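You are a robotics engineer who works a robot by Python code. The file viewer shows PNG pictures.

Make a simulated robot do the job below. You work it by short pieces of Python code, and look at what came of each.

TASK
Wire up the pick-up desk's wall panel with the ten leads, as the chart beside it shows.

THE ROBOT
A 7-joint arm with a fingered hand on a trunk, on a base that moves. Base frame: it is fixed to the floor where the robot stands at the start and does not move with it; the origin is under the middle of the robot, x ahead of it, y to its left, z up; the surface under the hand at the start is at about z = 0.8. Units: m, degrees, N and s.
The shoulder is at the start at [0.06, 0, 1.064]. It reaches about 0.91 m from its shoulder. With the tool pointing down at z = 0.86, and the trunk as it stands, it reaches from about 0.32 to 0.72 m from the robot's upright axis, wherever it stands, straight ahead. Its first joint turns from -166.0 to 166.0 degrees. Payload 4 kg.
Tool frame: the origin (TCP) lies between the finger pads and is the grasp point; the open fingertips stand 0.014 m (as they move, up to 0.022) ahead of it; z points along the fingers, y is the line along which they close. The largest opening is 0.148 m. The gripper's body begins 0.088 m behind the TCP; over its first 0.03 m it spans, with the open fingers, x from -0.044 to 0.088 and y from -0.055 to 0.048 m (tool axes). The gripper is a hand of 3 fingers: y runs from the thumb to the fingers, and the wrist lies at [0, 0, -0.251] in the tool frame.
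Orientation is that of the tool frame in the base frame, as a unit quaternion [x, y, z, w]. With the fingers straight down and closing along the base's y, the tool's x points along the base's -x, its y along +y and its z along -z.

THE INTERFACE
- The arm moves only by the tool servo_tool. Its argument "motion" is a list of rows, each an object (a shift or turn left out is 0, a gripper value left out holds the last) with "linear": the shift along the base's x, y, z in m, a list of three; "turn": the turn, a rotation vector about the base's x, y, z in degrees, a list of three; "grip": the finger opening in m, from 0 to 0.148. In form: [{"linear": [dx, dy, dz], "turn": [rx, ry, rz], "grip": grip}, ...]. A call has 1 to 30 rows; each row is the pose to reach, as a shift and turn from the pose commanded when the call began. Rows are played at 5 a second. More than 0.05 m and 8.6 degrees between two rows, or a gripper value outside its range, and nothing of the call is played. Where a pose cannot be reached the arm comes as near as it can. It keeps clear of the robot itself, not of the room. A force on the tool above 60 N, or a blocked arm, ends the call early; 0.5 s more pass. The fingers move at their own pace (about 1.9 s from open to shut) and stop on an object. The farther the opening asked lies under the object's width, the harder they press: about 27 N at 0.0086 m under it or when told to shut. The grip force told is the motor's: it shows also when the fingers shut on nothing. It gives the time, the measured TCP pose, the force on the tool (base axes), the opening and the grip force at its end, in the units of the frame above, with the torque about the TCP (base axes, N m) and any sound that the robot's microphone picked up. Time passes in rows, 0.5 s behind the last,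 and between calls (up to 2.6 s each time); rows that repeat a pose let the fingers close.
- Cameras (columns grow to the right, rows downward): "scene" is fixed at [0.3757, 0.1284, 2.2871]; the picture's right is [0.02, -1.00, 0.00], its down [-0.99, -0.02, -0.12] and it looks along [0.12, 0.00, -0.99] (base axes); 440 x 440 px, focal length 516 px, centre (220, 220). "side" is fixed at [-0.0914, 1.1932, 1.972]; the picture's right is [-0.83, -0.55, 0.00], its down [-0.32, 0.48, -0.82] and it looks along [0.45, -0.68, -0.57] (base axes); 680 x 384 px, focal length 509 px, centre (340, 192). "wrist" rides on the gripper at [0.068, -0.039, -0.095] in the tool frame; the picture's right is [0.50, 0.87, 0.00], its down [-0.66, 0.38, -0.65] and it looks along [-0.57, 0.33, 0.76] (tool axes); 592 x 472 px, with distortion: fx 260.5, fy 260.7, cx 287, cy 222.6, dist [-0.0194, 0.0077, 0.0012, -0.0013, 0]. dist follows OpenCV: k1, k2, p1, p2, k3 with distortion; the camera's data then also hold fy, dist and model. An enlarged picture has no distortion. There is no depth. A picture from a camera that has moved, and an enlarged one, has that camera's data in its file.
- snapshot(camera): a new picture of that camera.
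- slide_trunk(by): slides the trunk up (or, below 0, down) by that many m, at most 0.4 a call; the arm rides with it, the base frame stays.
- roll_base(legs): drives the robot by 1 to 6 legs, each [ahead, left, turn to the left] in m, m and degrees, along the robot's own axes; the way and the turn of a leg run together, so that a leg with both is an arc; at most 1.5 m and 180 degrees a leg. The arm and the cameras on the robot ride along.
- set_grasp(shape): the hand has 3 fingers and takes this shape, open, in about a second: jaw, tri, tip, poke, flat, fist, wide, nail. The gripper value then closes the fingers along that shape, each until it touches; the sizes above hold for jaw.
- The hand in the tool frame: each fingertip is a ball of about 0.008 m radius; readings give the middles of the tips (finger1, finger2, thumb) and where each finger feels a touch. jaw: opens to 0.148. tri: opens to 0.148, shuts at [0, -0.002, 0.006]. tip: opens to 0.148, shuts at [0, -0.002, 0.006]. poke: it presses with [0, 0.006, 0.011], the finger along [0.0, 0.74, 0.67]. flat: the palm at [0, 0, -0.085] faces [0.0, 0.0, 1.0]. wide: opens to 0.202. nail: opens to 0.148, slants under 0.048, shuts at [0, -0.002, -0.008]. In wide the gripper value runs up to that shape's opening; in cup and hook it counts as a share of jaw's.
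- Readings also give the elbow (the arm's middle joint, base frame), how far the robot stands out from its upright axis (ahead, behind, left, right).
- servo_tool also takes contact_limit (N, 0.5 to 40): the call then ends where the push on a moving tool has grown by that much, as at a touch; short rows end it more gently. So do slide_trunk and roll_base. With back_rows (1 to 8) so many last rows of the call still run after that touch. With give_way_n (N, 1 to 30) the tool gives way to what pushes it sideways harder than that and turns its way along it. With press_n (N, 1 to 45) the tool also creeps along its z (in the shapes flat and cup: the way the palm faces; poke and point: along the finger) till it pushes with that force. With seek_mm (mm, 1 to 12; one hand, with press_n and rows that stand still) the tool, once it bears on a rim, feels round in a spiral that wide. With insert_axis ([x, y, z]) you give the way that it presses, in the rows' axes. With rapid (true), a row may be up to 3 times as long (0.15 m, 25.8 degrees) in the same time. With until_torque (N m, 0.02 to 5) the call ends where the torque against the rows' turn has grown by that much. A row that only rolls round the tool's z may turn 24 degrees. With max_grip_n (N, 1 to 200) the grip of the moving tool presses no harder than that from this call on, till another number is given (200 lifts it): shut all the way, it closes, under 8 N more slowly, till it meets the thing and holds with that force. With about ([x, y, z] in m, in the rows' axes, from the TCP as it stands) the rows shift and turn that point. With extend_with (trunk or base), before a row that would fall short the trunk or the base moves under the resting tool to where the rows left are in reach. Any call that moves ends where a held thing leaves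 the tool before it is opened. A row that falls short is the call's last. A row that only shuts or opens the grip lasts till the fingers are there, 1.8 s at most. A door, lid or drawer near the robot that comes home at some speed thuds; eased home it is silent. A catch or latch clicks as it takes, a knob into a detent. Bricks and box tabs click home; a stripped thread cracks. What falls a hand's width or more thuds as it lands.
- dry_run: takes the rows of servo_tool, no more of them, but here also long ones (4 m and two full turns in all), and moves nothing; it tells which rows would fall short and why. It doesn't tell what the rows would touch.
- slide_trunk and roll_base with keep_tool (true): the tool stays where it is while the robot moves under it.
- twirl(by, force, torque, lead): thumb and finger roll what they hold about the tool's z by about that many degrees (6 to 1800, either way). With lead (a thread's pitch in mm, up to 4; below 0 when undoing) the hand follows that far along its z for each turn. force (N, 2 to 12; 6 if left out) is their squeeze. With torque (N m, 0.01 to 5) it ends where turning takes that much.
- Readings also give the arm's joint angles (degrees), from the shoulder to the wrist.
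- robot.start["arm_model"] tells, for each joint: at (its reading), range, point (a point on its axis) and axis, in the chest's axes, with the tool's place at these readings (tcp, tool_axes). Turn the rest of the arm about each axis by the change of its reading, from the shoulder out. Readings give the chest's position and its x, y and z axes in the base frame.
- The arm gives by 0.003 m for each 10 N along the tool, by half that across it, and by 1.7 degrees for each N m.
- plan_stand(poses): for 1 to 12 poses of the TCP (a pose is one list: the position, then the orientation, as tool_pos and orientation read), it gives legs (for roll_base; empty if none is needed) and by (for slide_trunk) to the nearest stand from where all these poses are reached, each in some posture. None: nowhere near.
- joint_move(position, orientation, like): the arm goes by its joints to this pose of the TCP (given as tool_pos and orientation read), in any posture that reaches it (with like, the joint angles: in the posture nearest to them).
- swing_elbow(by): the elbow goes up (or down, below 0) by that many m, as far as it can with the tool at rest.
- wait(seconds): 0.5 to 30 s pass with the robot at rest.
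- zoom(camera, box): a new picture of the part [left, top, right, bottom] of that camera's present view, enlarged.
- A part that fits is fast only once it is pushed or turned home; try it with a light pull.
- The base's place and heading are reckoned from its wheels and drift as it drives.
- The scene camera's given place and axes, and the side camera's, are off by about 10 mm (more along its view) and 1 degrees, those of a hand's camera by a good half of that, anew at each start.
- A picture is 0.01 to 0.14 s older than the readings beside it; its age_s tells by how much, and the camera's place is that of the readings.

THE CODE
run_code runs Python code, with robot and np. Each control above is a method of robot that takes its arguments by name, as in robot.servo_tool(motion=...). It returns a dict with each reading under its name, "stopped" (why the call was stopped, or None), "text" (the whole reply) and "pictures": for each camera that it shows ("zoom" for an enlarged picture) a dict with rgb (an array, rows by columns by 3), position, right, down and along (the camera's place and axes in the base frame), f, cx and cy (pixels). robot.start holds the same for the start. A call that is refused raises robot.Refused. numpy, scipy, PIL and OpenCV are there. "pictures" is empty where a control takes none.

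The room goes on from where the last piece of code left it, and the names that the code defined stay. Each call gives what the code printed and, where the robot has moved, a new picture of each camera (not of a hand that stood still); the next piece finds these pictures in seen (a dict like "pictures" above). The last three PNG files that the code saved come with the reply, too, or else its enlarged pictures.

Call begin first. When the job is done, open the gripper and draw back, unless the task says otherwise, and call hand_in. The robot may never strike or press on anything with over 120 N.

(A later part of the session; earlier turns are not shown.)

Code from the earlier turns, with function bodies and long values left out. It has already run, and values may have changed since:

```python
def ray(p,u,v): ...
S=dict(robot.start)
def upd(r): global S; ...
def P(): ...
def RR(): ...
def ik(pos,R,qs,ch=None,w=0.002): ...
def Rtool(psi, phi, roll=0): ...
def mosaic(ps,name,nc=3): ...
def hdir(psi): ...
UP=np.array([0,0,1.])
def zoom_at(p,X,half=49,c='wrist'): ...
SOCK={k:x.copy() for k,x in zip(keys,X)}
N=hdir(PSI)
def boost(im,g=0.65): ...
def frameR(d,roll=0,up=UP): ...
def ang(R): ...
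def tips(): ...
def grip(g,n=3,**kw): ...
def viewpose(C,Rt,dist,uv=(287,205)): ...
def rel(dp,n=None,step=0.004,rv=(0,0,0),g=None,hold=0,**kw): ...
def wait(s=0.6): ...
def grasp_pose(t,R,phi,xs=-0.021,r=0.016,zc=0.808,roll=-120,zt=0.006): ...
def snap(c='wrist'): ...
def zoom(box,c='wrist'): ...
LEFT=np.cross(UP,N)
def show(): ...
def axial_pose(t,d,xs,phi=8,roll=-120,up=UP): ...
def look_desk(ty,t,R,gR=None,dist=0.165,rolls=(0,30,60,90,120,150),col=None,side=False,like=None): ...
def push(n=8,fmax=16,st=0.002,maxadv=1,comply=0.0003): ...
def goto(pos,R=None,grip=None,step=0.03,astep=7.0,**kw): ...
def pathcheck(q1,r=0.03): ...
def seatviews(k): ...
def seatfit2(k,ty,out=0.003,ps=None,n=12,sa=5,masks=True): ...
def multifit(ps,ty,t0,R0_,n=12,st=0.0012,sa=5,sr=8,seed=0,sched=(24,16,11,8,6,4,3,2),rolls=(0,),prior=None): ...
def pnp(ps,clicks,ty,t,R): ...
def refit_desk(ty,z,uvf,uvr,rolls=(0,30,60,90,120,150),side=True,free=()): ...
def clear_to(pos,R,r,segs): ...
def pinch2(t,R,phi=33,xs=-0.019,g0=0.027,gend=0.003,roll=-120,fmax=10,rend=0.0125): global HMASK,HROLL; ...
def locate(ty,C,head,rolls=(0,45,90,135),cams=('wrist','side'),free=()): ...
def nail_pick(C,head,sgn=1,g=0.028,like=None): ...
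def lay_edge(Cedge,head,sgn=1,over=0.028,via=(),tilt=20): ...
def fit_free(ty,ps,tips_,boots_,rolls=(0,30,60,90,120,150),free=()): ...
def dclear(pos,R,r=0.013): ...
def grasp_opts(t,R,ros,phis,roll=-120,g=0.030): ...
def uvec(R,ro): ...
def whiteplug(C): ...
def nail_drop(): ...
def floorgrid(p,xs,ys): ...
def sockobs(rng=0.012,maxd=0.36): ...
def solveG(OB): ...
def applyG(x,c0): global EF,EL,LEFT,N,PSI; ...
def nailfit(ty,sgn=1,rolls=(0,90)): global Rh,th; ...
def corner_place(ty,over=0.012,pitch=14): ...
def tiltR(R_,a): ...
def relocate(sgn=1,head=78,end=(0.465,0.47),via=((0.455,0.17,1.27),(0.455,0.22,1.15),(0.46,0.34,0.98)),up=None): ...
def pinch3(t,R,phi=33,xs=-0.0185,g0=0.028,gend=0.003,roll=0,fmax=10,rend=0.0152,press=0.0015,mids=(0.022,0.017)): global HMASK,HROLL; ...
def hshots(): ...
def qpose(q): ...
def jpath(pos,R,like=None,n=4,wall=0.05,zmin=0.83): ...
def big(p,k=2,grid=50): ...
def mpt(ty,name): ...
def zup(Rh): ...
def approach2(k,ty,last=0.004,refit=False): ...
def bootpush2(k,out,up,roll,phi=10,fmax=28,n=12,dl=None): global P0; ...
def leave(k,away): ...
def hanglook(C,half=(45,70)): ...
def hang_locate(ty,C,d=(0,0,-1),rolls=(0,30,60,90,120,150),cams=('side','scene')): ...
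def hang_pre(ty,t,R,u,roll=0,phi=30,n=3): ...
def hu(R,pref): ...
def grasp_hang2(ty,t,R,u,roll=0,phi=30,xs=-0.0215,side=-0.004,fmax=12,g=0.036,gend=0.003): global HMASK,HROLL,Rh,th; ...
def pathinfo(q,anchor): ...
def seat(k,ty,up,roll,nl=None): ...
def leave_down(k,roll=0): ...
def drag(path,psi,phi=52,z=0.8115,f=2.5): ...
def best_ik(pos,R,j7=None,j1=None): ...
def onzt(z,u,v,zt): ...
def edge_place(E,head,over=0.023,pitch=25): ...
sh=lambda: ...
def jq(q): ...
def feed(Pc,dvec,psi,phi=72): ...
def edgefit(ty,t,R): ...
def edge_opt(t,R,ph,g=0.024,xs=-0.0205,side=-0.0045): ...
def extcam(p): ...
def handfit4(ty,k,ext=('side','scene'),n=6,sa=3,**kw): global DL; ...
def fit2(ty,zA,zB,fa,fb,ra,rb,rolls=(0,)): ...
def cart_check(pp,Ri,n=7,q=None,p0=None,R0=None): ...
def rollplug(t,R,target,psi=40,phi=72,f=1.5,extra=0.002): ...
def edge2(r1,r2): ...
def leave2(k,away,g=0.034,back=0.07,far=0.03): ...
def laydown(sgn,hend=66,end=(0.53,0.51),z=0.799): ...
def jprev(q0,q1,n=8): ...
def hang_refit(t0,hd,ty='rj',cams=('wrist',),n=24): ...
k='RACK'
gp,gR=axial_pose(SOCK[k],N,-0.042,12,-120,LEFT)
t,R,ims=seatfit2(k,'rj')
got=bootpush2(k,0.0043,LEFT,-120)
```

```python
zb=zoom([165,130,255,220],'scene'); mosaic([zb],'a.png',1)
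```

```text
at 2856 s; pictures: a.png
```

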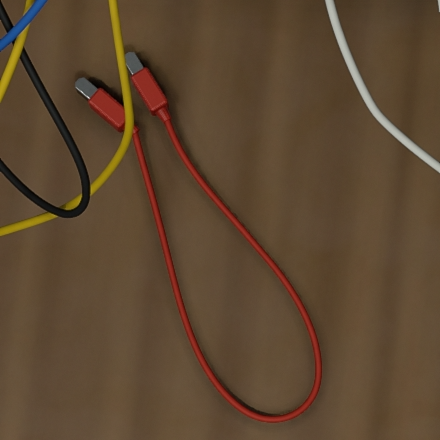

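```python
def dpt(p,u,v,z=0.803):
    o,d=ray(p,u,v); return o+d*(z-o[2])/d[2]
for uv in [(108,108),(150,92),(150,190),(165,255),(185,325),(275,420),(319,370),(290,280),(230,212),(185,158)]: print(uv,dpt(zb,*uv).round(3))
ims=[]
for uv,h in (((108,108),45),((150,92),28)):
    t,R,im,_=locate('rj',dpt(zb,*uv,0.807),h,cams=('side','scene')); ims+=im
mosaic(ims,'a.png',4)
```

```text
(108, 108) [0.752 0.252 0.803]
(150, 92) [0.761 0.226 0.803]
(150, 190) [0.701 0.227 0.803]
(165, 255) [0.661 0.218 0.803]
(185, 325) [0.619 0.207 0.803]
(275, 420) [0.561 0.154 0.803]
(319, 370) [0.59  0.128 0.803]
(290, 280) [0.645 0.144 0.803]
(230, 212) [0.687 0.179 0.803]
(185, 158) [0.72  0.206 0.803]
located [0.7578 0.2607 0.8072] [47.8  0.1 90.4] [(0.55, 90), (0.54, 90), (0.54, 90), (0.53, 84), (0.5, -178)] {}
located [0.7713 0.234  0.8069] [29.9 -0.  88.8] [(0.61, 88), (0.6, 88), (0.6, 88), (0.6, 89), (0.6, 81)] {}
at 2856 s; pictures: a.png
```

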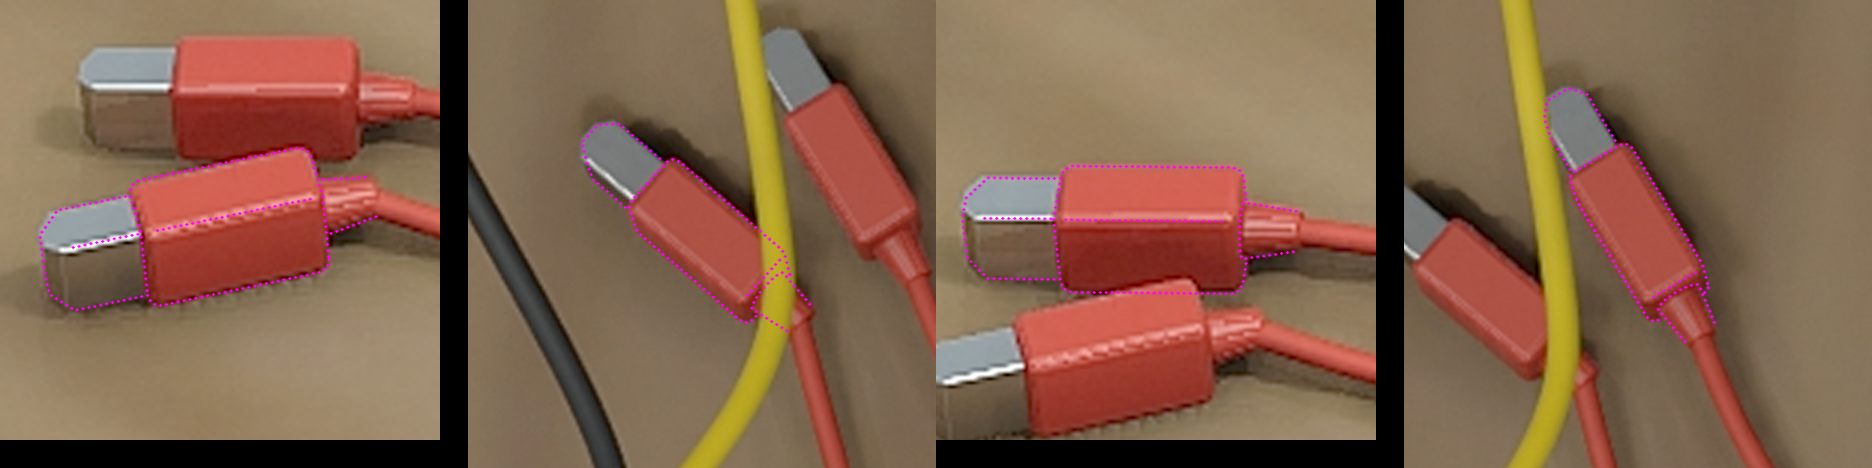

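```python
Rs_=Rtool(-20,52,-60); pm=np.array([0.50,0.42,0.95])
rel(-N*0.07,step=0.02)
q,e_,a_=best_ik(pm,Rs_); jprev(np.array(S['joint angles']),q,6)
jpath(pm,Rs_,like=q,n=4)
im=drag([(0.644,0.2135),(0.56,0.265),(0.46,0.33)],-20); mosaic([im],'a.png',1)
```

```text
[-46.  27.  10. 129.  66. -84. -54.] tcp [0.541 0.628 1.116] cam [0.462 0.694 1.048] w [0.302 0.704 1.116]
[-40.  24.   7. 132.  64. -71. -26.] tcp [0.562 0.579 1.079] cam [0.488 0.675 1.054] w [0.328 0.659 1.123]
[-33.  22.   5. 134.  62. -58.   2.] tcp [0.567 0.531 1.042] cam [0.509 0.636 1.07 ] w [0.347 0.613 1.13 ]
[-26.  19.   3. 136.  60. -45.  30.] tcp [0.557 0.487 1.007] cam [0.524 0.576 1.085] w [0.357 0.565 1.136]
[-20.  17.   1. 139.  58. -32.  58.] tcp [0.534 0.449 0.976] cam [0.524 0.499 1.088] w [0.36  0.518 1.142]
[-13.  14.  -1. 141.  56. -19.  86.] tcp [0.5  0.42 0.95] cam [0.503 0.419 1.073] w [0.355 0.473 1.148]
jpath [-11.5, 14.6, 0.7, 140.8, 56.7, -18.8, 85.8] 0.235 0.918
jpath [32.0, 29.7, 13.6, 117.9, 13.6, -4.6, 97.2] 0.185 0.905
STOPPED stopped in row 9: the force on the tool changed by as much a
t 2873.2 pos [0.6998, 0.1913, 0.8676] F(n,l,u) [ 0.8 -1.1  0.9] gap 0.1468 gf 0.2 r [82.  81.8 82.5] touch ---
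  stopped: stopped in row 9: the force on the tool changed by as much as was aske
t 2877.0 pos [0.6154, 0.243, 0.8676] F(n,l,u) [ 0.3 -0.8  1.9] gap 0.1472 gf 0.0 r [82.  83.2 82.5] touch ---
t 2881.4 pos [0.5159, 0.3079, 0.867] F(n,l,u) [ 0.7 -0.4  1.2] gap 0.1472 gf 0.0 r [82.  81.7 82.5] touch ---
at 2883 s; pictures: scene, wrist, side, a.png
```

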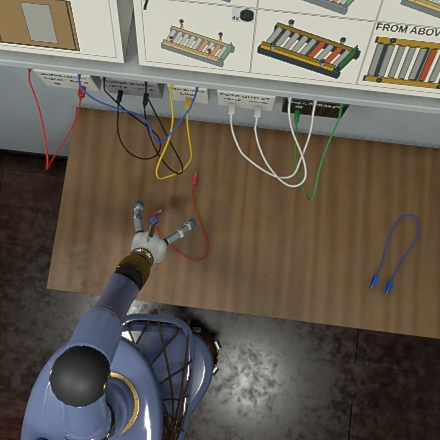

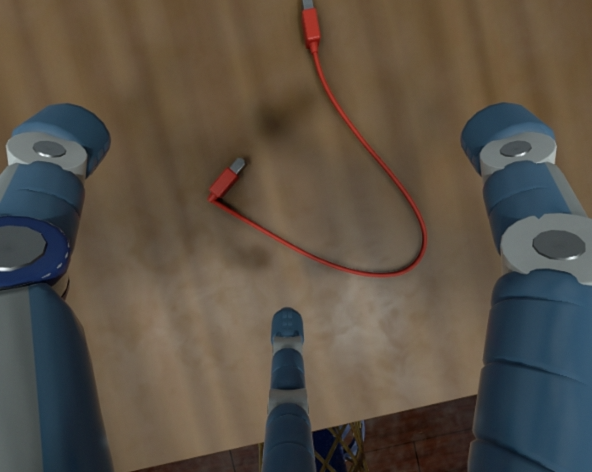

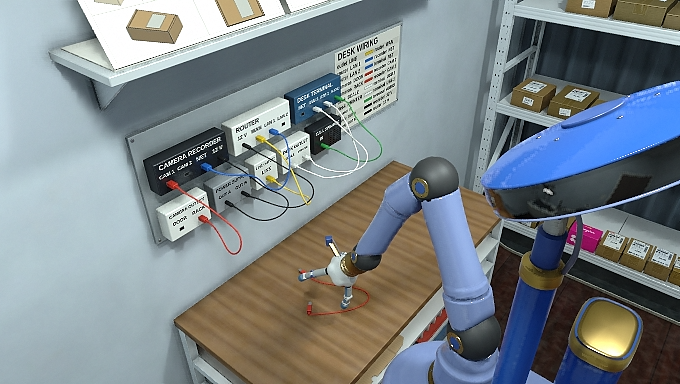

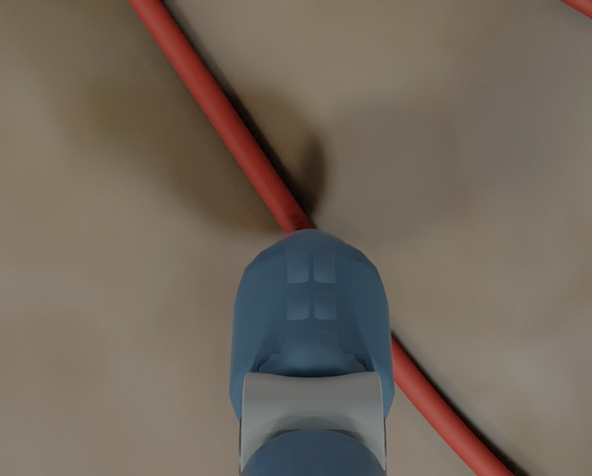

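```python
p=snap(); ims=[]; PL=[]
for uv,h in (((223,183),-55),((311,25),-10)):
    C=dpt(p,*uv,0.807); print(C)
    t,R,im,_=locate('rj',C,h,cams=('wrist','side') if uv[1]>100 else ('side','scene')); ims+=im; PL.append((t,R))
mosaic(ims,'a.png',2)
```

```text
[0.5667 0.3484 0.807 ]
located [0.5725 0.3359 0.8072] [-61.1   0.2  89.7] [(0.73, 89), (0.68, 89), (0.52, 97), (0.49, 96), (0.46, 92)] {}
[0.6679 0.2285 0.807 ]
located [0.6789 0.2291 0.8073] [-10.5   0.5  88.9] [(0.55, 88), (0.54, 88), (0.54, 88), (0.39, 97), (0.37, 74)] {}
at 2883 s; pictures: a.png
```

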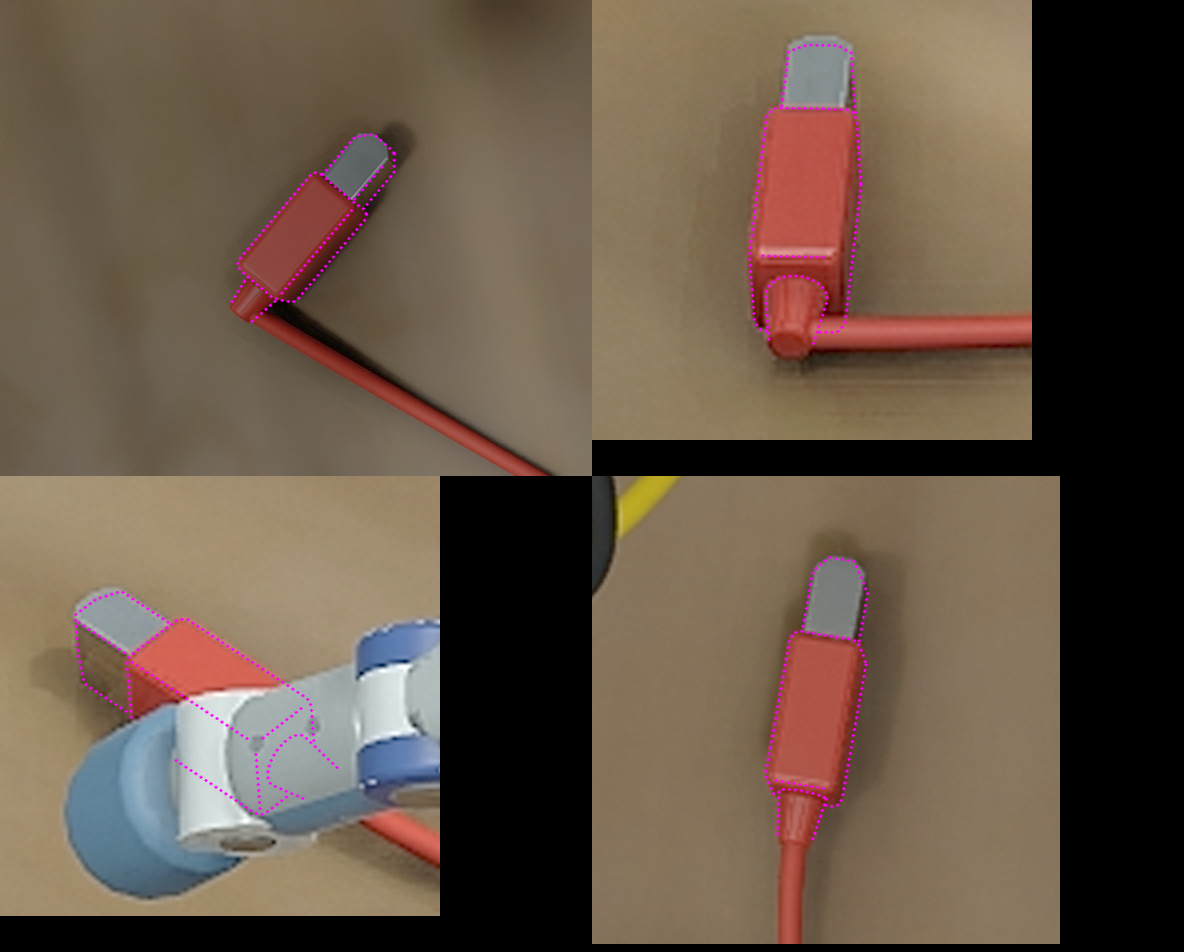

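```python
def tipover(t,R,sgn=1,psi=-20,s0=0.0075,thend=82,f=1.2):
    Rs_=Rtool(psi,52,-60); h=ang(R)[0]; l=hdir(h+90*sgn); piv=t-R[:,0]*0.014+l*0.0058; piv[2]=0.7998
    def ball(thd):
        a=np.radians(thd); ts=(0.0116-s0)/0.008; rot=lambda x,z,a:l*(x*np.cos(a)+z*np.sin(a))+UP*(-x*np.sin(a)+z*np.cos(a))
        if a<ts: return piv+rot(-(s0+0.008*a),0.0228,a)
        return piv+rot(-0.0113,0.0145,a)+0.008*(l*np.sin(ts)+UP*np.cos(ts))
    off=Rs_.apply([-0.071,0.041,0.006]); b0=ball(0)
    goto(b0-off+UP*0.04,Rs_,step=0.015,grip=0.148); goto(b0-off+UP*0.010,Rs_,step=0.008); wait(0.6)
    c=b0-(P()+RR().apply(tips()[1])); c[2]=0
    rel(c,hold=1); wait(0.5); ims=[boost(zoom_at(snap(),t-R[:,0]*0.012,60)['rgb'])]
    rel(-UP*0.014,step=0.001,contact_limit=1.2); wait(0.5); show(); print('tip vs plan',((P()+RR().apply(tips()[1])-b0)*1000).round(1))
    ims.append(boost(zoom_at(snap(),t-R[:,0]*0.012,60)['rgb']))
    rows=[{'linear':[float(x) for x in ball(a)-b0]} for a in np.linspace(0,thend,25)[1:]]
    upd(robot.servo_tool(motion=rows+[rows[-1]]*3,press_n=f,insert_axis=[0,0,-1])); show()
    ims.append(boost(zoom_at(snap(),t-R[:,0]*0.012+l*0.01,60)['rgb']))
    rel(UP*0.012,step=0.002); rel(UP*0.04,step=0.01); wait(1.5)
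    ims.append(boost(zoom_at(snap(),t-R[:,0]*0.012+l*0.01,60)['rgb']))
    return ims
t,R=PL[0]
ims=tipover(t,R,1); mosaic(ims,'a.png',2)
```

```text
t 2891.2 pos [0.6194, 0.3252, 0.8788] F(n,l,u) [-0.2 -0.1  0.9] gap 0.1472 gf 0.1 r [82.  81.7 82.5] touch -X-
tip vs plan [-1.9 -1.3  1.1]
t 2897.0 pos [0.643, 0.337, 0.8715] F(n,l,u) [-0.1 -0.2  0.3] gap 0.1468 gf 0.1 r [82.  81.7 82.5] touch ---
at 2901 s; pictures: scene, wrist, side, a.png
```

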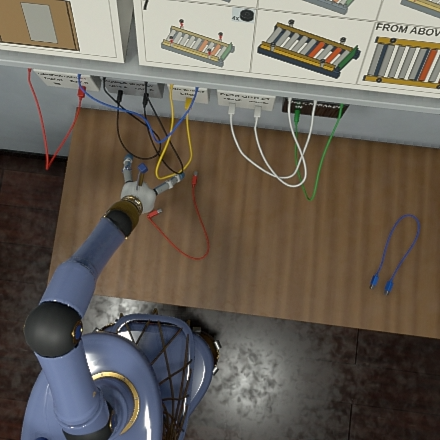

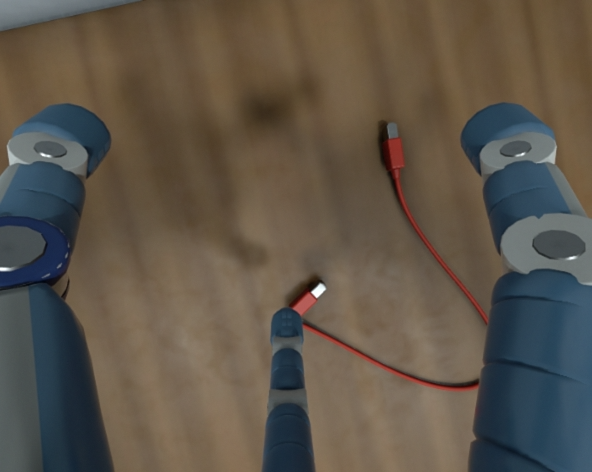

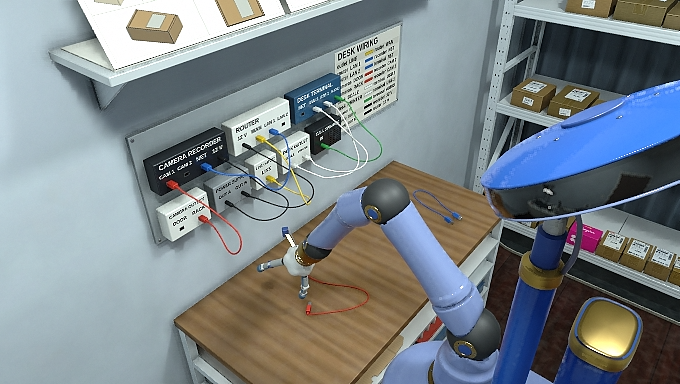

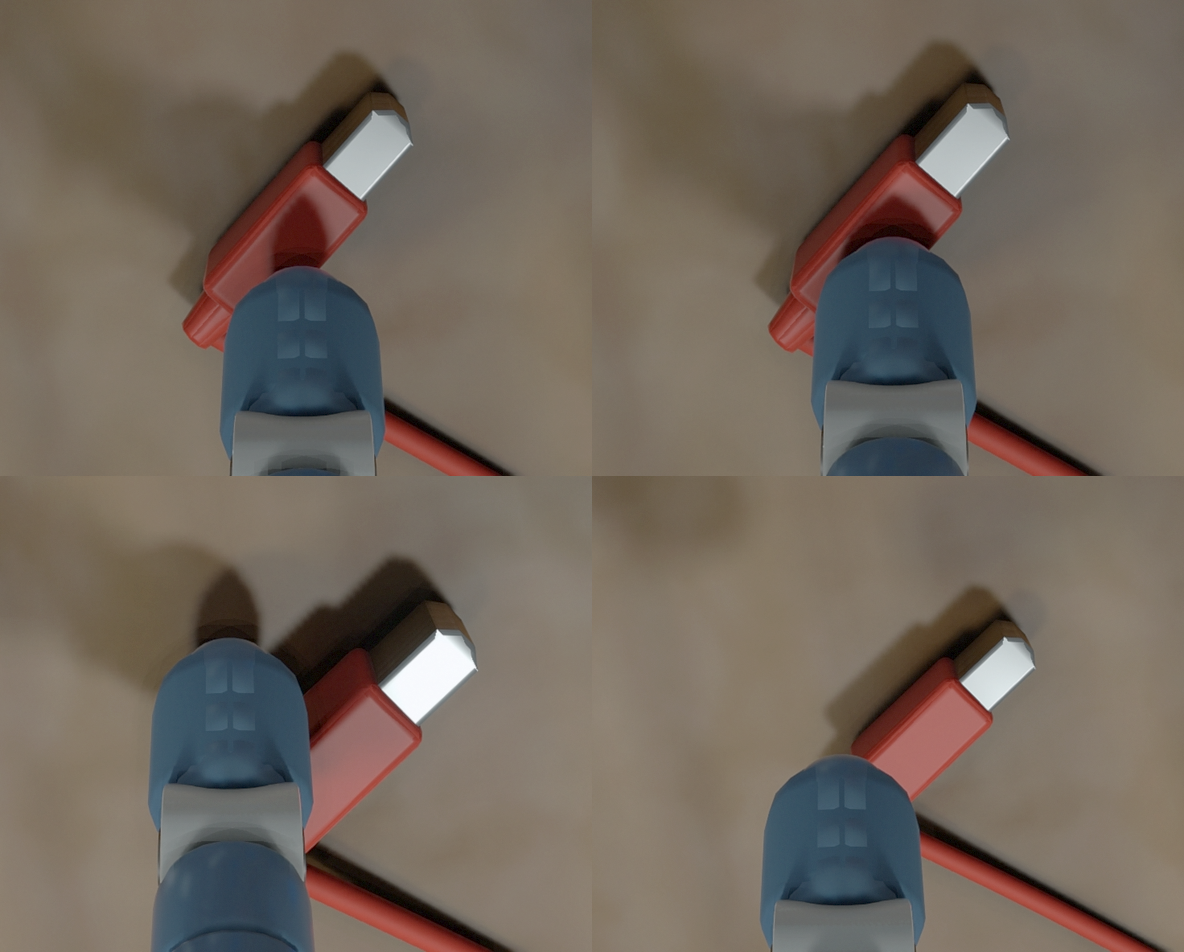

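```python
def tipover2(t,R,sgn=1,psi=-20,h0=0.0115,ex=0.5):
    Rs_=Rtool(psi,52,-60); h=ang(R)[0]; l=hdir(h+90*sgn); piv=t-R[:,0]*0.013+l*0.0058; piv[2]=0.7998
    rot=lambda x,z,a:l*(x*np.cos(a)+z*np.sin(a))+UP*(-x*np.sin(a)+z*np.cos(a))
    def ball(thd):
        a=np.radians(thd); return piv+rot(-0.0196,h0-0.008*a,a)
    off=Rs_.apply([-0.071,0.041,0.006]); b0=ball(0); bs=b0-l*0.005
    goto(bs-off+UP*0.04,Rs_,step=0.015,grip=0.148); goto(bs-off+UP*0.004,Rs_,step=0.005,contact_limit=2); wait(0.6)
    rel(bs-(P()+RR().apply(tips()[1])),hold=1); wait(0.5); show(); ims=[boost(zoom_at(snap(),t-R[:,0]*0.012,60)['rgb'])]
    rel(l*0.008,step=0.001); ims.append(boost(zoom_at(snap(),t-R[:,0]*0.012,60)['rgb']))
    pts=[ball(a)-b0 for a in np.linspace(0,65,16)[1:]]; pts=[p+l*(p@l)*ex for p in pts]
    last=pts[-1]; pts+=[last+l*0.001*i+UP*min(i,3)*0.0008 for i in range(1,7)]
    upd(robot.servo_tool(motion=[{'linear':[float(x) for x in p]} for p in pts],contact_limit=3)); show()
    ims.append(boost(zoom_at(snap(),t-R[:,0]*0.012+l*0.015,60)['rgb']))
    rel(UP*0.012-l*0.004,step=0.002); rel(UP*0.04-N*0.03,step=0.01); wait(1.5)
    ims.append(boost(zoom_at(snap(),t-R[:,0]*0.012+l*0.015,60)['rgb']))
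    return ims
rel(-N*0.04+UP*0.0,step=0.01); wait(0.5)
t,R,im,_=locate('rj',t-R[:,0]*0.012,-61,rolls=(90,))
ims=tipover2(t,R,1); mosaic(ims,'a.png',2)
```

```text
located [0.5749 0.3364 0.8073] [-65.5  -0.   89.6] [(0.66, 89), (0.49, 88), (0.25, 124)] {}
t 2907.8 pos [0.609, 0.319, 0.8667] F(n,l,u) [0.2 0.2 0.3] gap 0.1468 gf 0.0 r [82.  81.7 82.5] touch ---
t 2914.1 pos [0.639, 0.3347, 0.8756] F(n,l,u) [ 0.1  0.1 -0.9] gap 0.1468 gf 0.1 r [82.  82.8 82.5] touch ---
at 2919 s; pictures: scene, wrist, side, a.png
```

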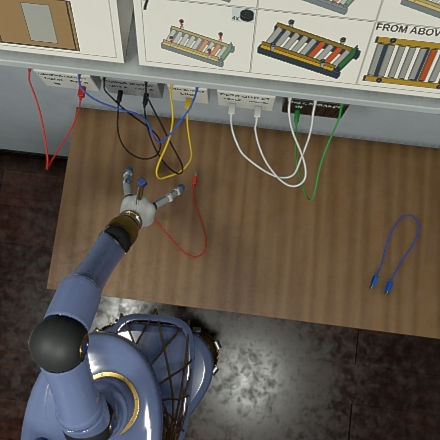

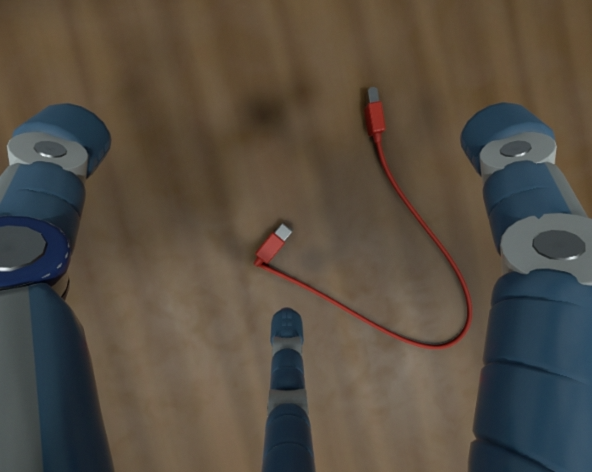

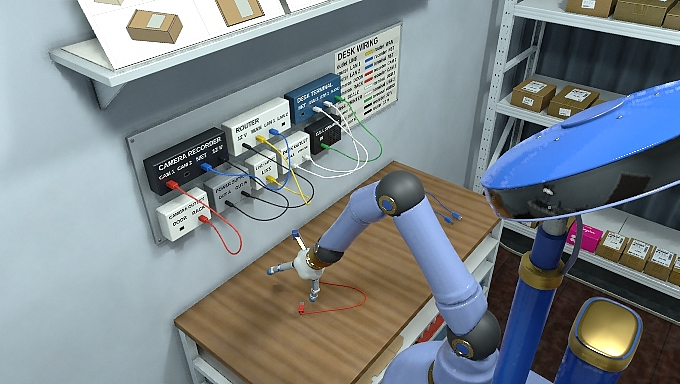

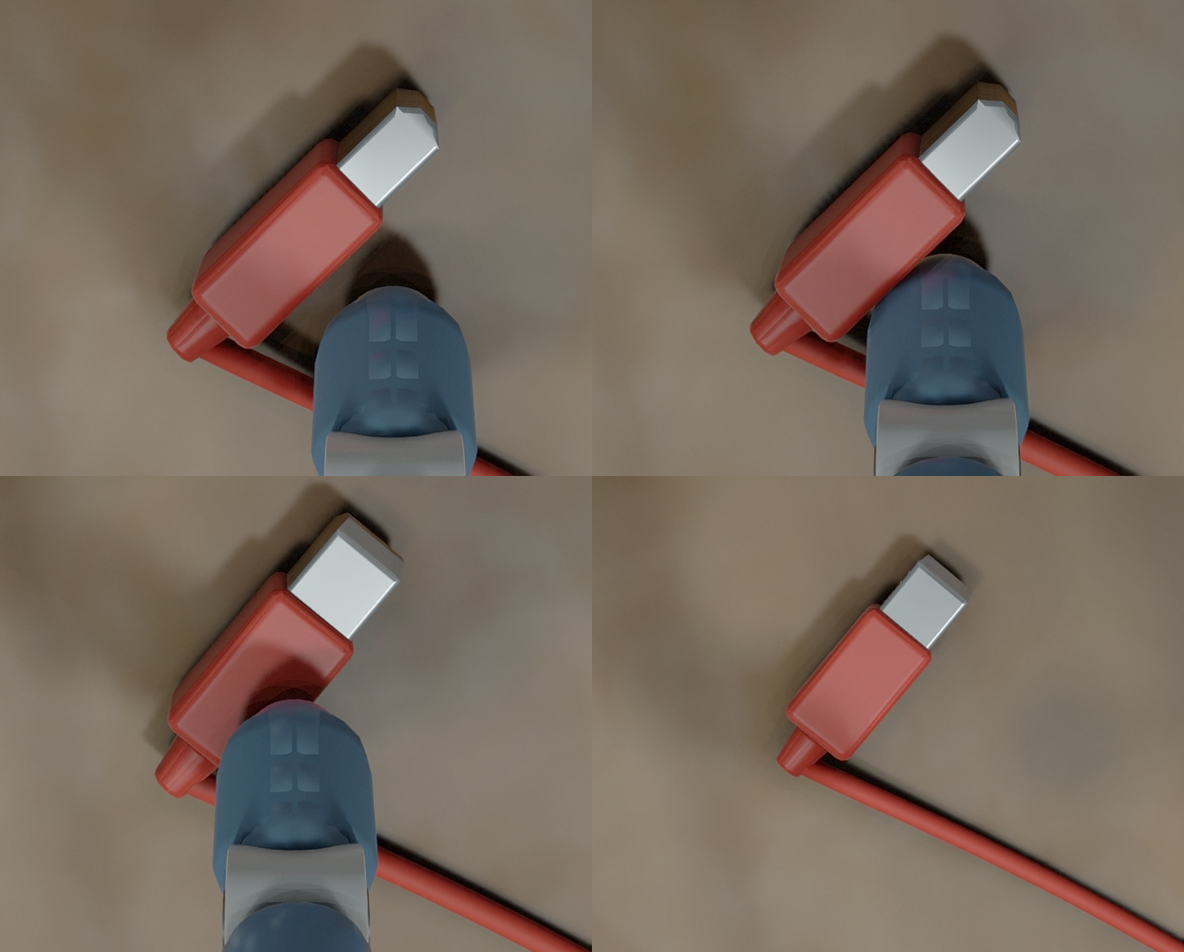

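```python
p=snap(); C=dpt(p,272,247,0.807)
t,R,im,_=locate('rj',C,-57,rolls=(0,)); B=t-R[:,0]*0.0336; print(B,[dpt(p,*uv).round(3) for uv in ((330,298),(390,332),(440,346),(470,305),(420,217))])
for h in (-57,-20,0,20,35,50):
    tt=B+hdir(h)*0.0336
    for ro in (0,-120):
        gp,gR=grasp_pose(tt,frameR(hdir(h)),33,xs=-0.0185,r=0.019,roll=ro); q,e_,a_=best_ik(gp,gR); print(h,ro,q.round(0),round(e_,4))
for ro in (0,-120):
    for o in (-0.15,-0.02):
        q,e_,a_=best_ik(*axial_pose(SOCK['CAM2'],N,o,30,ro,UP)); print('CAM2',ro,o,q.round(0),round(e_,4))
```

```text
located [0.5973 0.3458 0.8057] [-59.6   0.4  -0.3] [(0.74, 0), (0.74, 0), (0.48, -1)] {}
[0.5803 0.3747 0.8054] [array([0.527, 0.321, 0.803]), array([0.477, 0.279, 0.803]), array([0.447, 0.239, 0.803]), array([0.475, 0.2  , 0.803]), array([0.569, 0.218, 0.803])]
-57 0 [-65.  82. -57. 109.   2.   7. -84.] 0.0
-57 -120 [-20.  57.  -1. 109.  80. -53.  44.] 0.0
-20 0 [-65.  92. -62. 126.  -7. -47. -89.] 0.0
-20 -120 [  1.  54.   7. 126.  20. -59.  54.] 0.0
0 0 [ 63.  88.  59. 127.   6. -54.  99.] 0.0
0 -120 [  2.  54.  -4. 127. -12. -59.  64.] 0.0
20 0 [ 66.  81.  55. 121.  -5. -24. 101.] 0.0
20 -120 [ 12.  55.  -4. 121. -44. -56.  66.] 0.0
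35 0 [ 68.  82.  57. 113. -10.  -3.  96.] 0.0
35 -120 [ 22.  56.   1. 113. -69. -52.  71.] 0.0
50 0 [ 29.  59.   8. 103.  84.  50.  22.] 0.0
50 -120 [ 23.  59.  -0. 103. -91. -56.  82.] 0.0
CAM2 0 -0.15 [ -17.    7.    3.   96.  -45.   26. -128.] 0.0
CAM2 0 -0.02 [ -14.   30.    0.   63.  -27.   31. -149.] 0.0
CAM2 -120 -0.15 [-20.   7.  -1.  96. -44.  26. 111.] 0.0
CAM2 -120 -0.02 [-18.  30.  -7.  63. -20.  30.  87.] 0.0
at 2919 s; pictures: 3964_zoom.png, 3966_zoom.png
```

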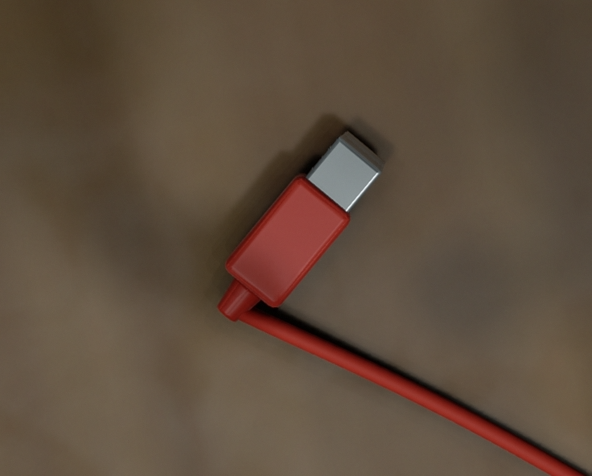

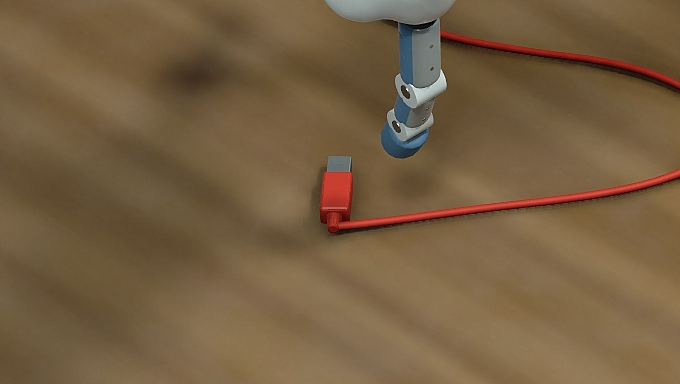

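```python
def drag2(path,psi=-20,z=0.8115,f=2.5):
    Rs_=Rtool(psi,52,-60); off=Rs_.apply([-0.071,0.041,0.006])
    pts=[np.array([p[0],p[1],z])-off for p in path]
    goto(pts[0]+UP*0.05,Rs_,step=0.015,grip=0.148); goto(pts[0]+UP*0.015,Rs_,step=0.012); wait(0.6)
    tipw=P()+RR().apply(tips()[1]); c=pts[0]+off-tipw; c[2]=0
    rel(c,hold=1); wait(0.5); im=boost(zoom_at(snap(),np.r_[path[0],0.803],60)['rgb'])
    rel(-UP*0.019,step=0.002,contact_limit=2); show()
    for a,b in zip(pts[:-1],pts[1:]): rel(b-a,step=0.004,press_n=f,insert_axis=[0,0,-1]); show()
    rel(UP*0.07,step=0.012); return im
im=drag2([(0.527,0.321),(0.462,0.268)]); rel(N*0.06+LEFT*0.05,step=0.015); wait(0.5)
```

```text
t 2925.2 pos [0.5866, 0.3003, 0.866] F(n,l,u) [-0.2  0.3  0. ] gap 0.1468 gf 0.0 r [82.  81.9 82.5] touch ---
  stopped: stopped in row 10: the force on the tool changed by as much as was ask
t 2929.9 pos [0.5217, 0.2467, 0.8657] F(n,l,u) [ 0.5 -0.   1.7] gap 0.1469 gf 0.2 r [82.  81.9 82.5] touch ---
at 2934 s; pictures: scene, wrist, side, 3973_zoom.png
```

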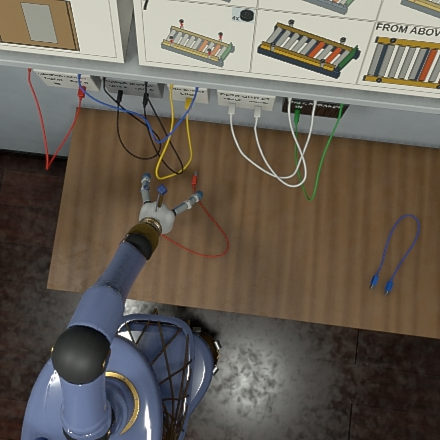

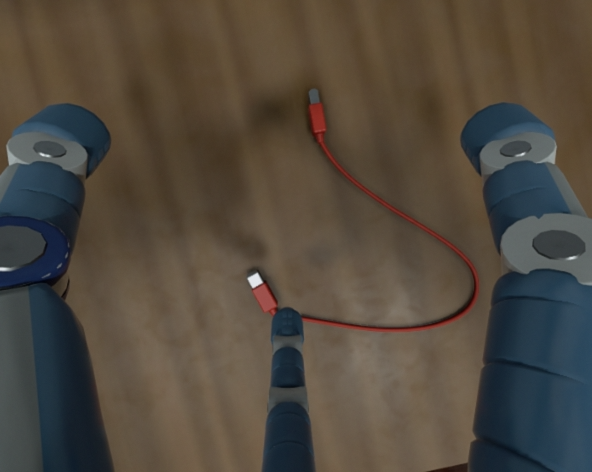

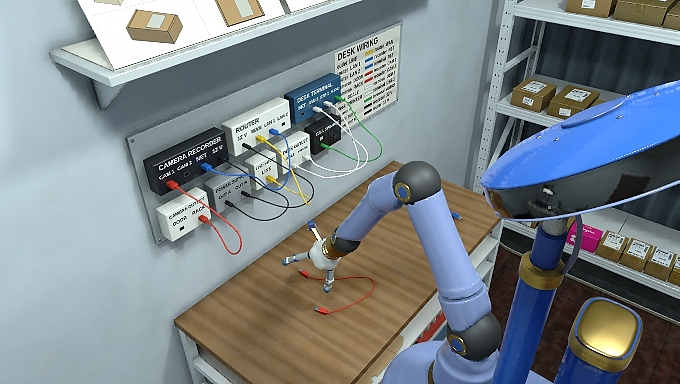

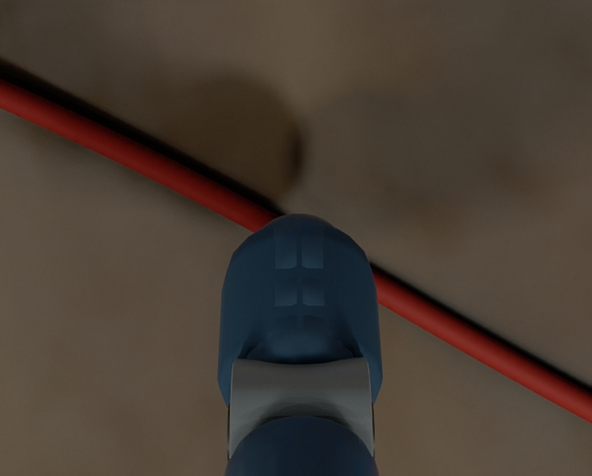

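```python
rel(-N*0.04,step=0.015); wait(0.5)
p=snap(); t,R,im,_=locate('rj',np.array([0.535,0.315,0.807]),10,rolls=(0,)); mosaic(im,'a.png',2)
```

```text
located [0.5451 0.321  0.8093] [ 17.2   0.4 -48.8] [(0.14, -48), (0.14, -6), (0.11, -26)] {}
at 2935 s; pictures: scene, wrist, side, a.png
```

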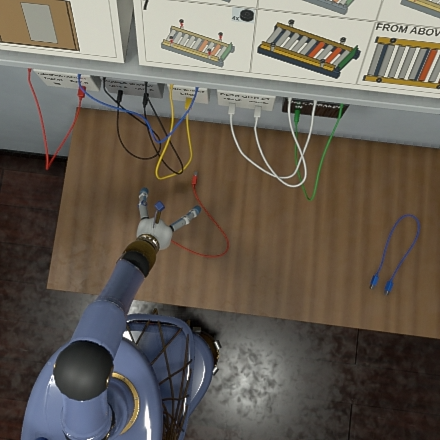

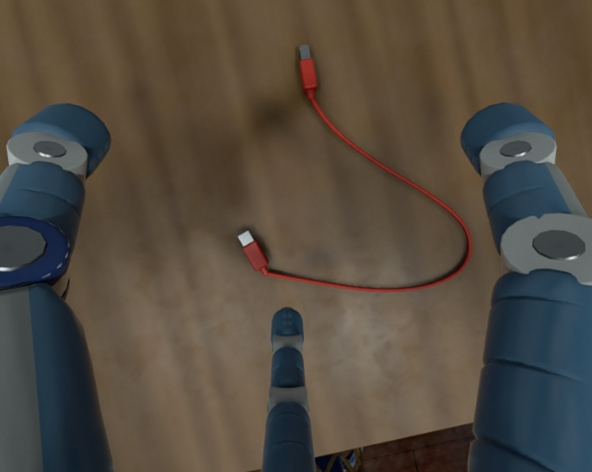

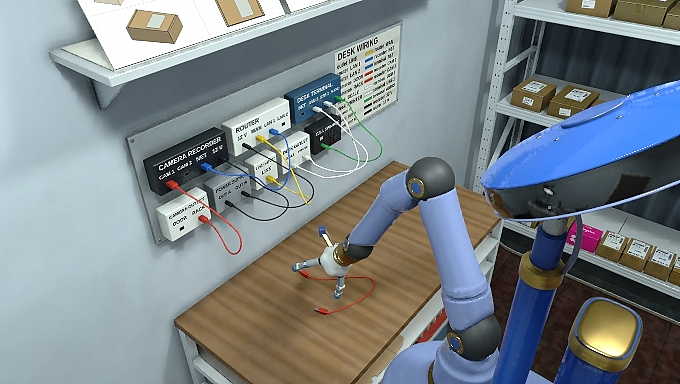

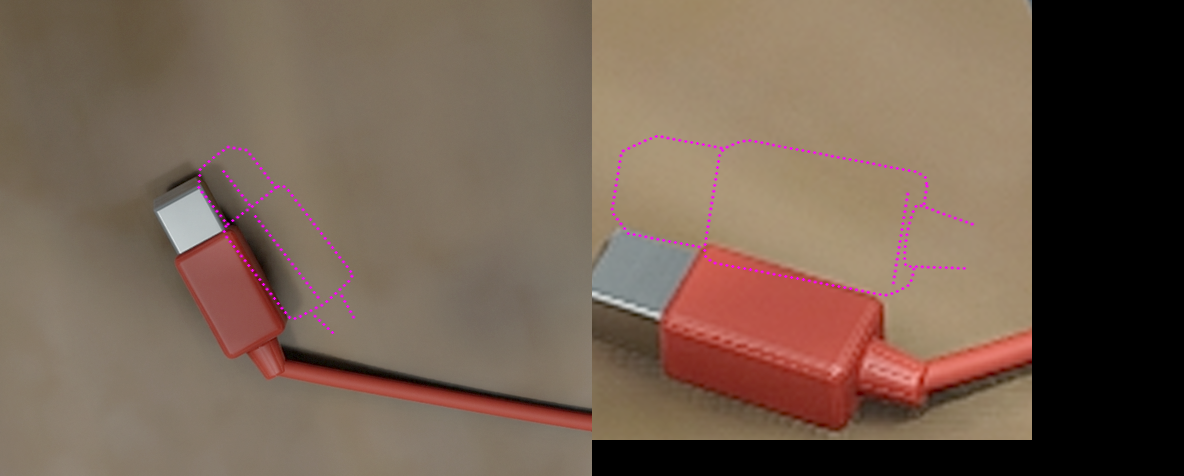

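```python
C=dpt(p,255,256,0.807); t,R,im,_=locate('rj',C,10,rolls=(0,)); B=t-R[:,0]*0.0336
c1=dpt(p,335,285); c2=dpt(p,400,289); print(B,c1,c2,np.degrees(np.arctan2(*(B-c1)[1::-1])))
d=(c1-B); d[2]=0; d/=np.linalg.norm(d)
im=drag2([c1[:2],(c1+d*0.05)[:2]]); rel(N*0.02+LEFT*0.08,step=0.015); wait(0.5)
```

```text
located [0.5415 0.3337 0.8057] [ 8.2 -0.3  0.2] [(0.58, 0), (0.57, 0), (0.54, -6)] {}
[0.5082 0.329  0.8058] [0.4756 0.2721 0.803 ] [0.4502 0.215  0.803 ] 60.14735851535046
t 2941.5 pos [0.5325, 0.2517, 0.8654] F(n,l,u) [-0.8  0.1  1.8] gap 0.1472 gf 0.0 r [82.  81.9 82.5] touch ---
  stopped: stopped in row 10: the force on the tool changed by as much as was ask
t 2944.6 pos [0.5071, 0.207, 0.8666] F(n,l,u) [-0.3  0.6  1.8] gap 0.1468 gf 0.1 r [82.  83.4 82.5] touch ---
at 2948 s; pictures: scene, wrist, side, 3989_zoom.png, 3991_zoom.png, 3998_zoom.png
```

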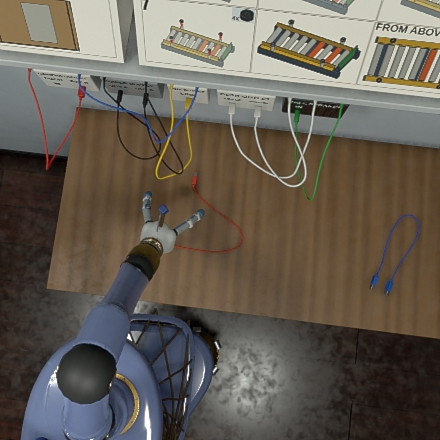

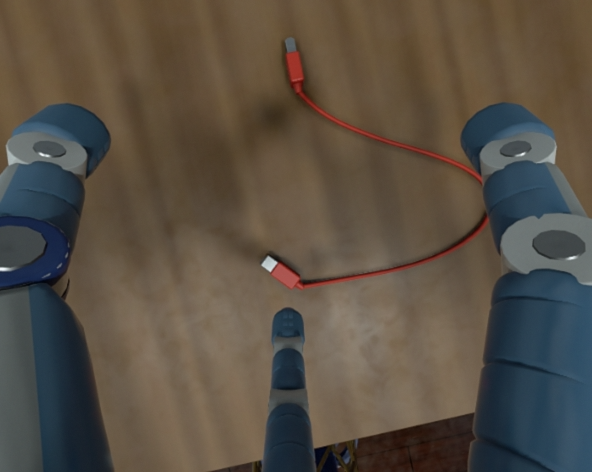

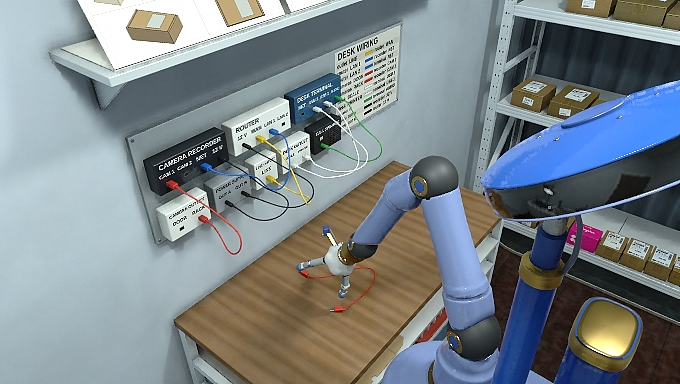

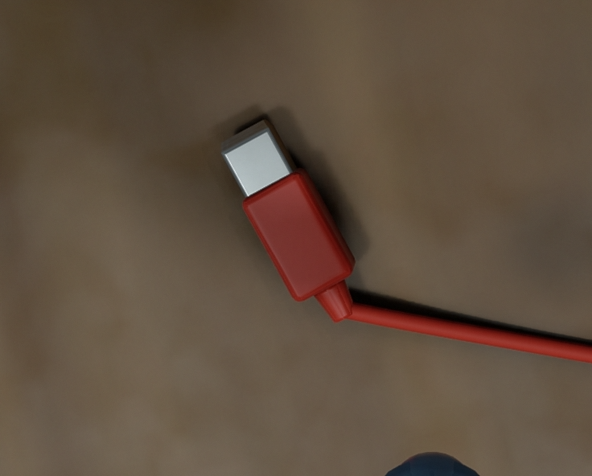

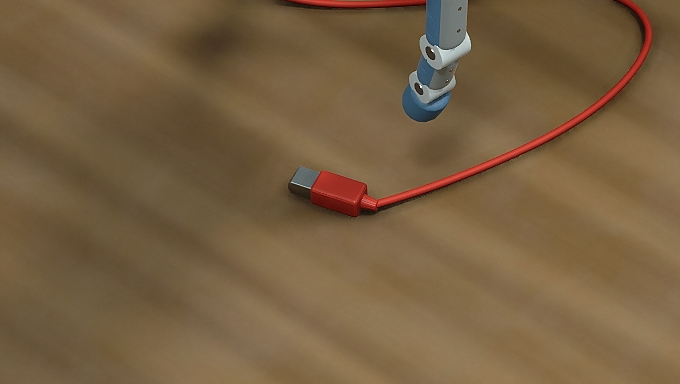

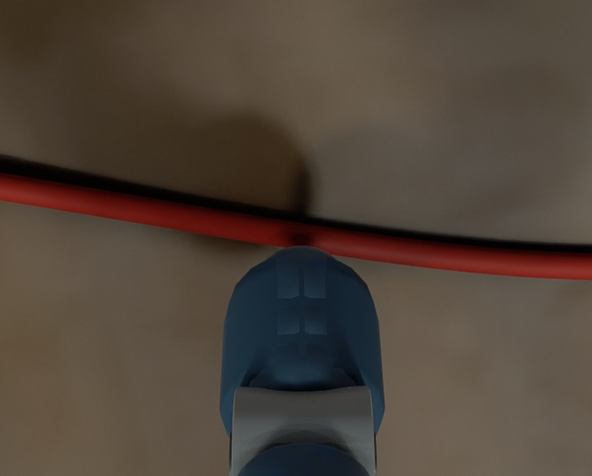

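```python
p=snap(); C=dpt(p,286,276,0.807); t,R,im,_=locate('rj',C,33,rolls=(0,)); head=ang(R)[0]
gR=Rtool(head,33,-120); vp=viewpose(t-R[:,0]*0.012,gR,0.165); print(vp)
gp,_=grasp_pose(t,R,33,xs=-0.0185,r=0.019,roll=-120)
q,e_,a_=ik(vp+UP*0.06,gR,[22,56,1,113,-69,-52,71]); print(q.round(0),e_,pathcheck(q)); jprev(np.array(S['joint angles']),q,6); cart_check(gp,gR,3,q,vp+UP*0.06,gR)
```

```text
located [0.5047 0.3074 0.8052] [33.  -0.4 -0. ] [(0.72, 0), (0.7, 0), (0.34, 25)] {}
[0.4538 0.2972 0.8424]
[ 35.  39. -11. 131. -88. -63.  72.] 3.4211945073795907e-06 (0.207, 0.878)
[ 22.  23.  12. 130.  26. -13.  94.] tcp [0.539 0.284 0.935] cam [0.542 0.283 1.058] w [0.394 0.337 1.133]
[ 25.  27.   8. 131.   3. -23.  89.] tcp [0.546 0.231 0.937] cam [0.542 0.267 1.055] w [0.38  0.3   1.113]
[ 27.  30.   3. 131. -20. -33.  85.] tcp [0.55  0.21  0.938] cam [0.528 0.27  1.043] w [0.361 0.266 1.092]
[ 30.  33.  -2. 131. -43. -43.  81.] tcp [0.543 0.219 0.93 ] cam [0.496 0.286 1.023] w [0.337 0.234 1.073]
[ 33.  36.  -6. 131. -66. -53.  77.] tcp [0.512 0.252 0.916] cam [0.442 0.306 1.002] w [0.309 0.207 1.055]
[ 35.  39. -11. 131. -88. -63.  72.] tcp [0.454 0.297 0.902] cam [0.368 0.322 0.987] w [0.277 0.183 1.039]
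[ 35.  39. -11. 131. -88. -63.  72.] 0.0 w [0.28 0.18 1.04] c [0.37 0.32 0.99]
[ 34.  47.  -9. 127. -84. -62.  69.] 0.0 w [0.3  0.18 1.  ] c [0.39 0.32 0.95]
[ 34.  55.  -7. 121. -80. -62.  66.] 0.0 w [0.31 0.18 0.96] c [0.4  0.32 0.9 ]
at 2948 s; pictures: 4007_zoom.png, 4009_zoom.png
```

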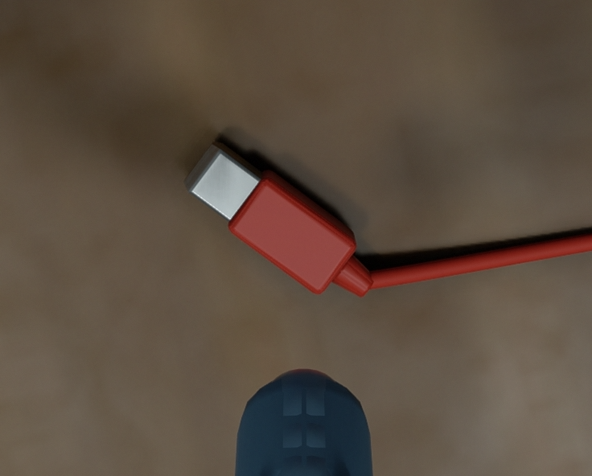

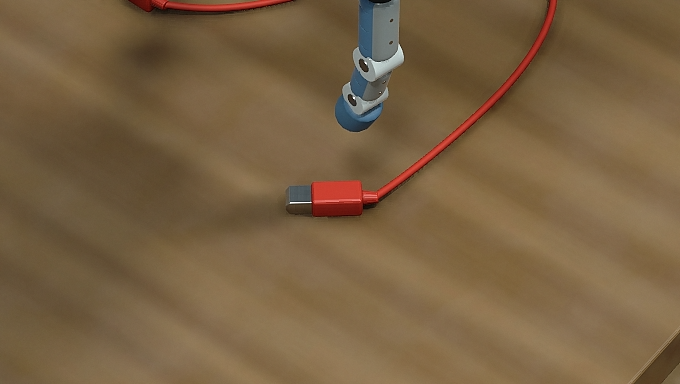

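```python
grip(0.06,3,max_grip_n=200)
jpath(vp+UP*0.06,gR,like=q,n=3)
t,R,ims,z=look_desk('rj',t,R,gR,rolls=(0,),side=True); mosaic(ims,'a.png',2); print(S['joint angles'])
```

```text
jpath [36.2, 39.1, -9.7, 130.8, -89.0, -62.4, 72.7] 0.207 0.878
desk fit [0.5036 0.3082 0.8053] [33.4  0.2 -0.6] [(0.56, 0)]
[37.2, 50.3, -7.9, 126.9, -83.8, -62.7, 64.5]
at 2957 s; pictures: scene, wrist, side, a.png
```

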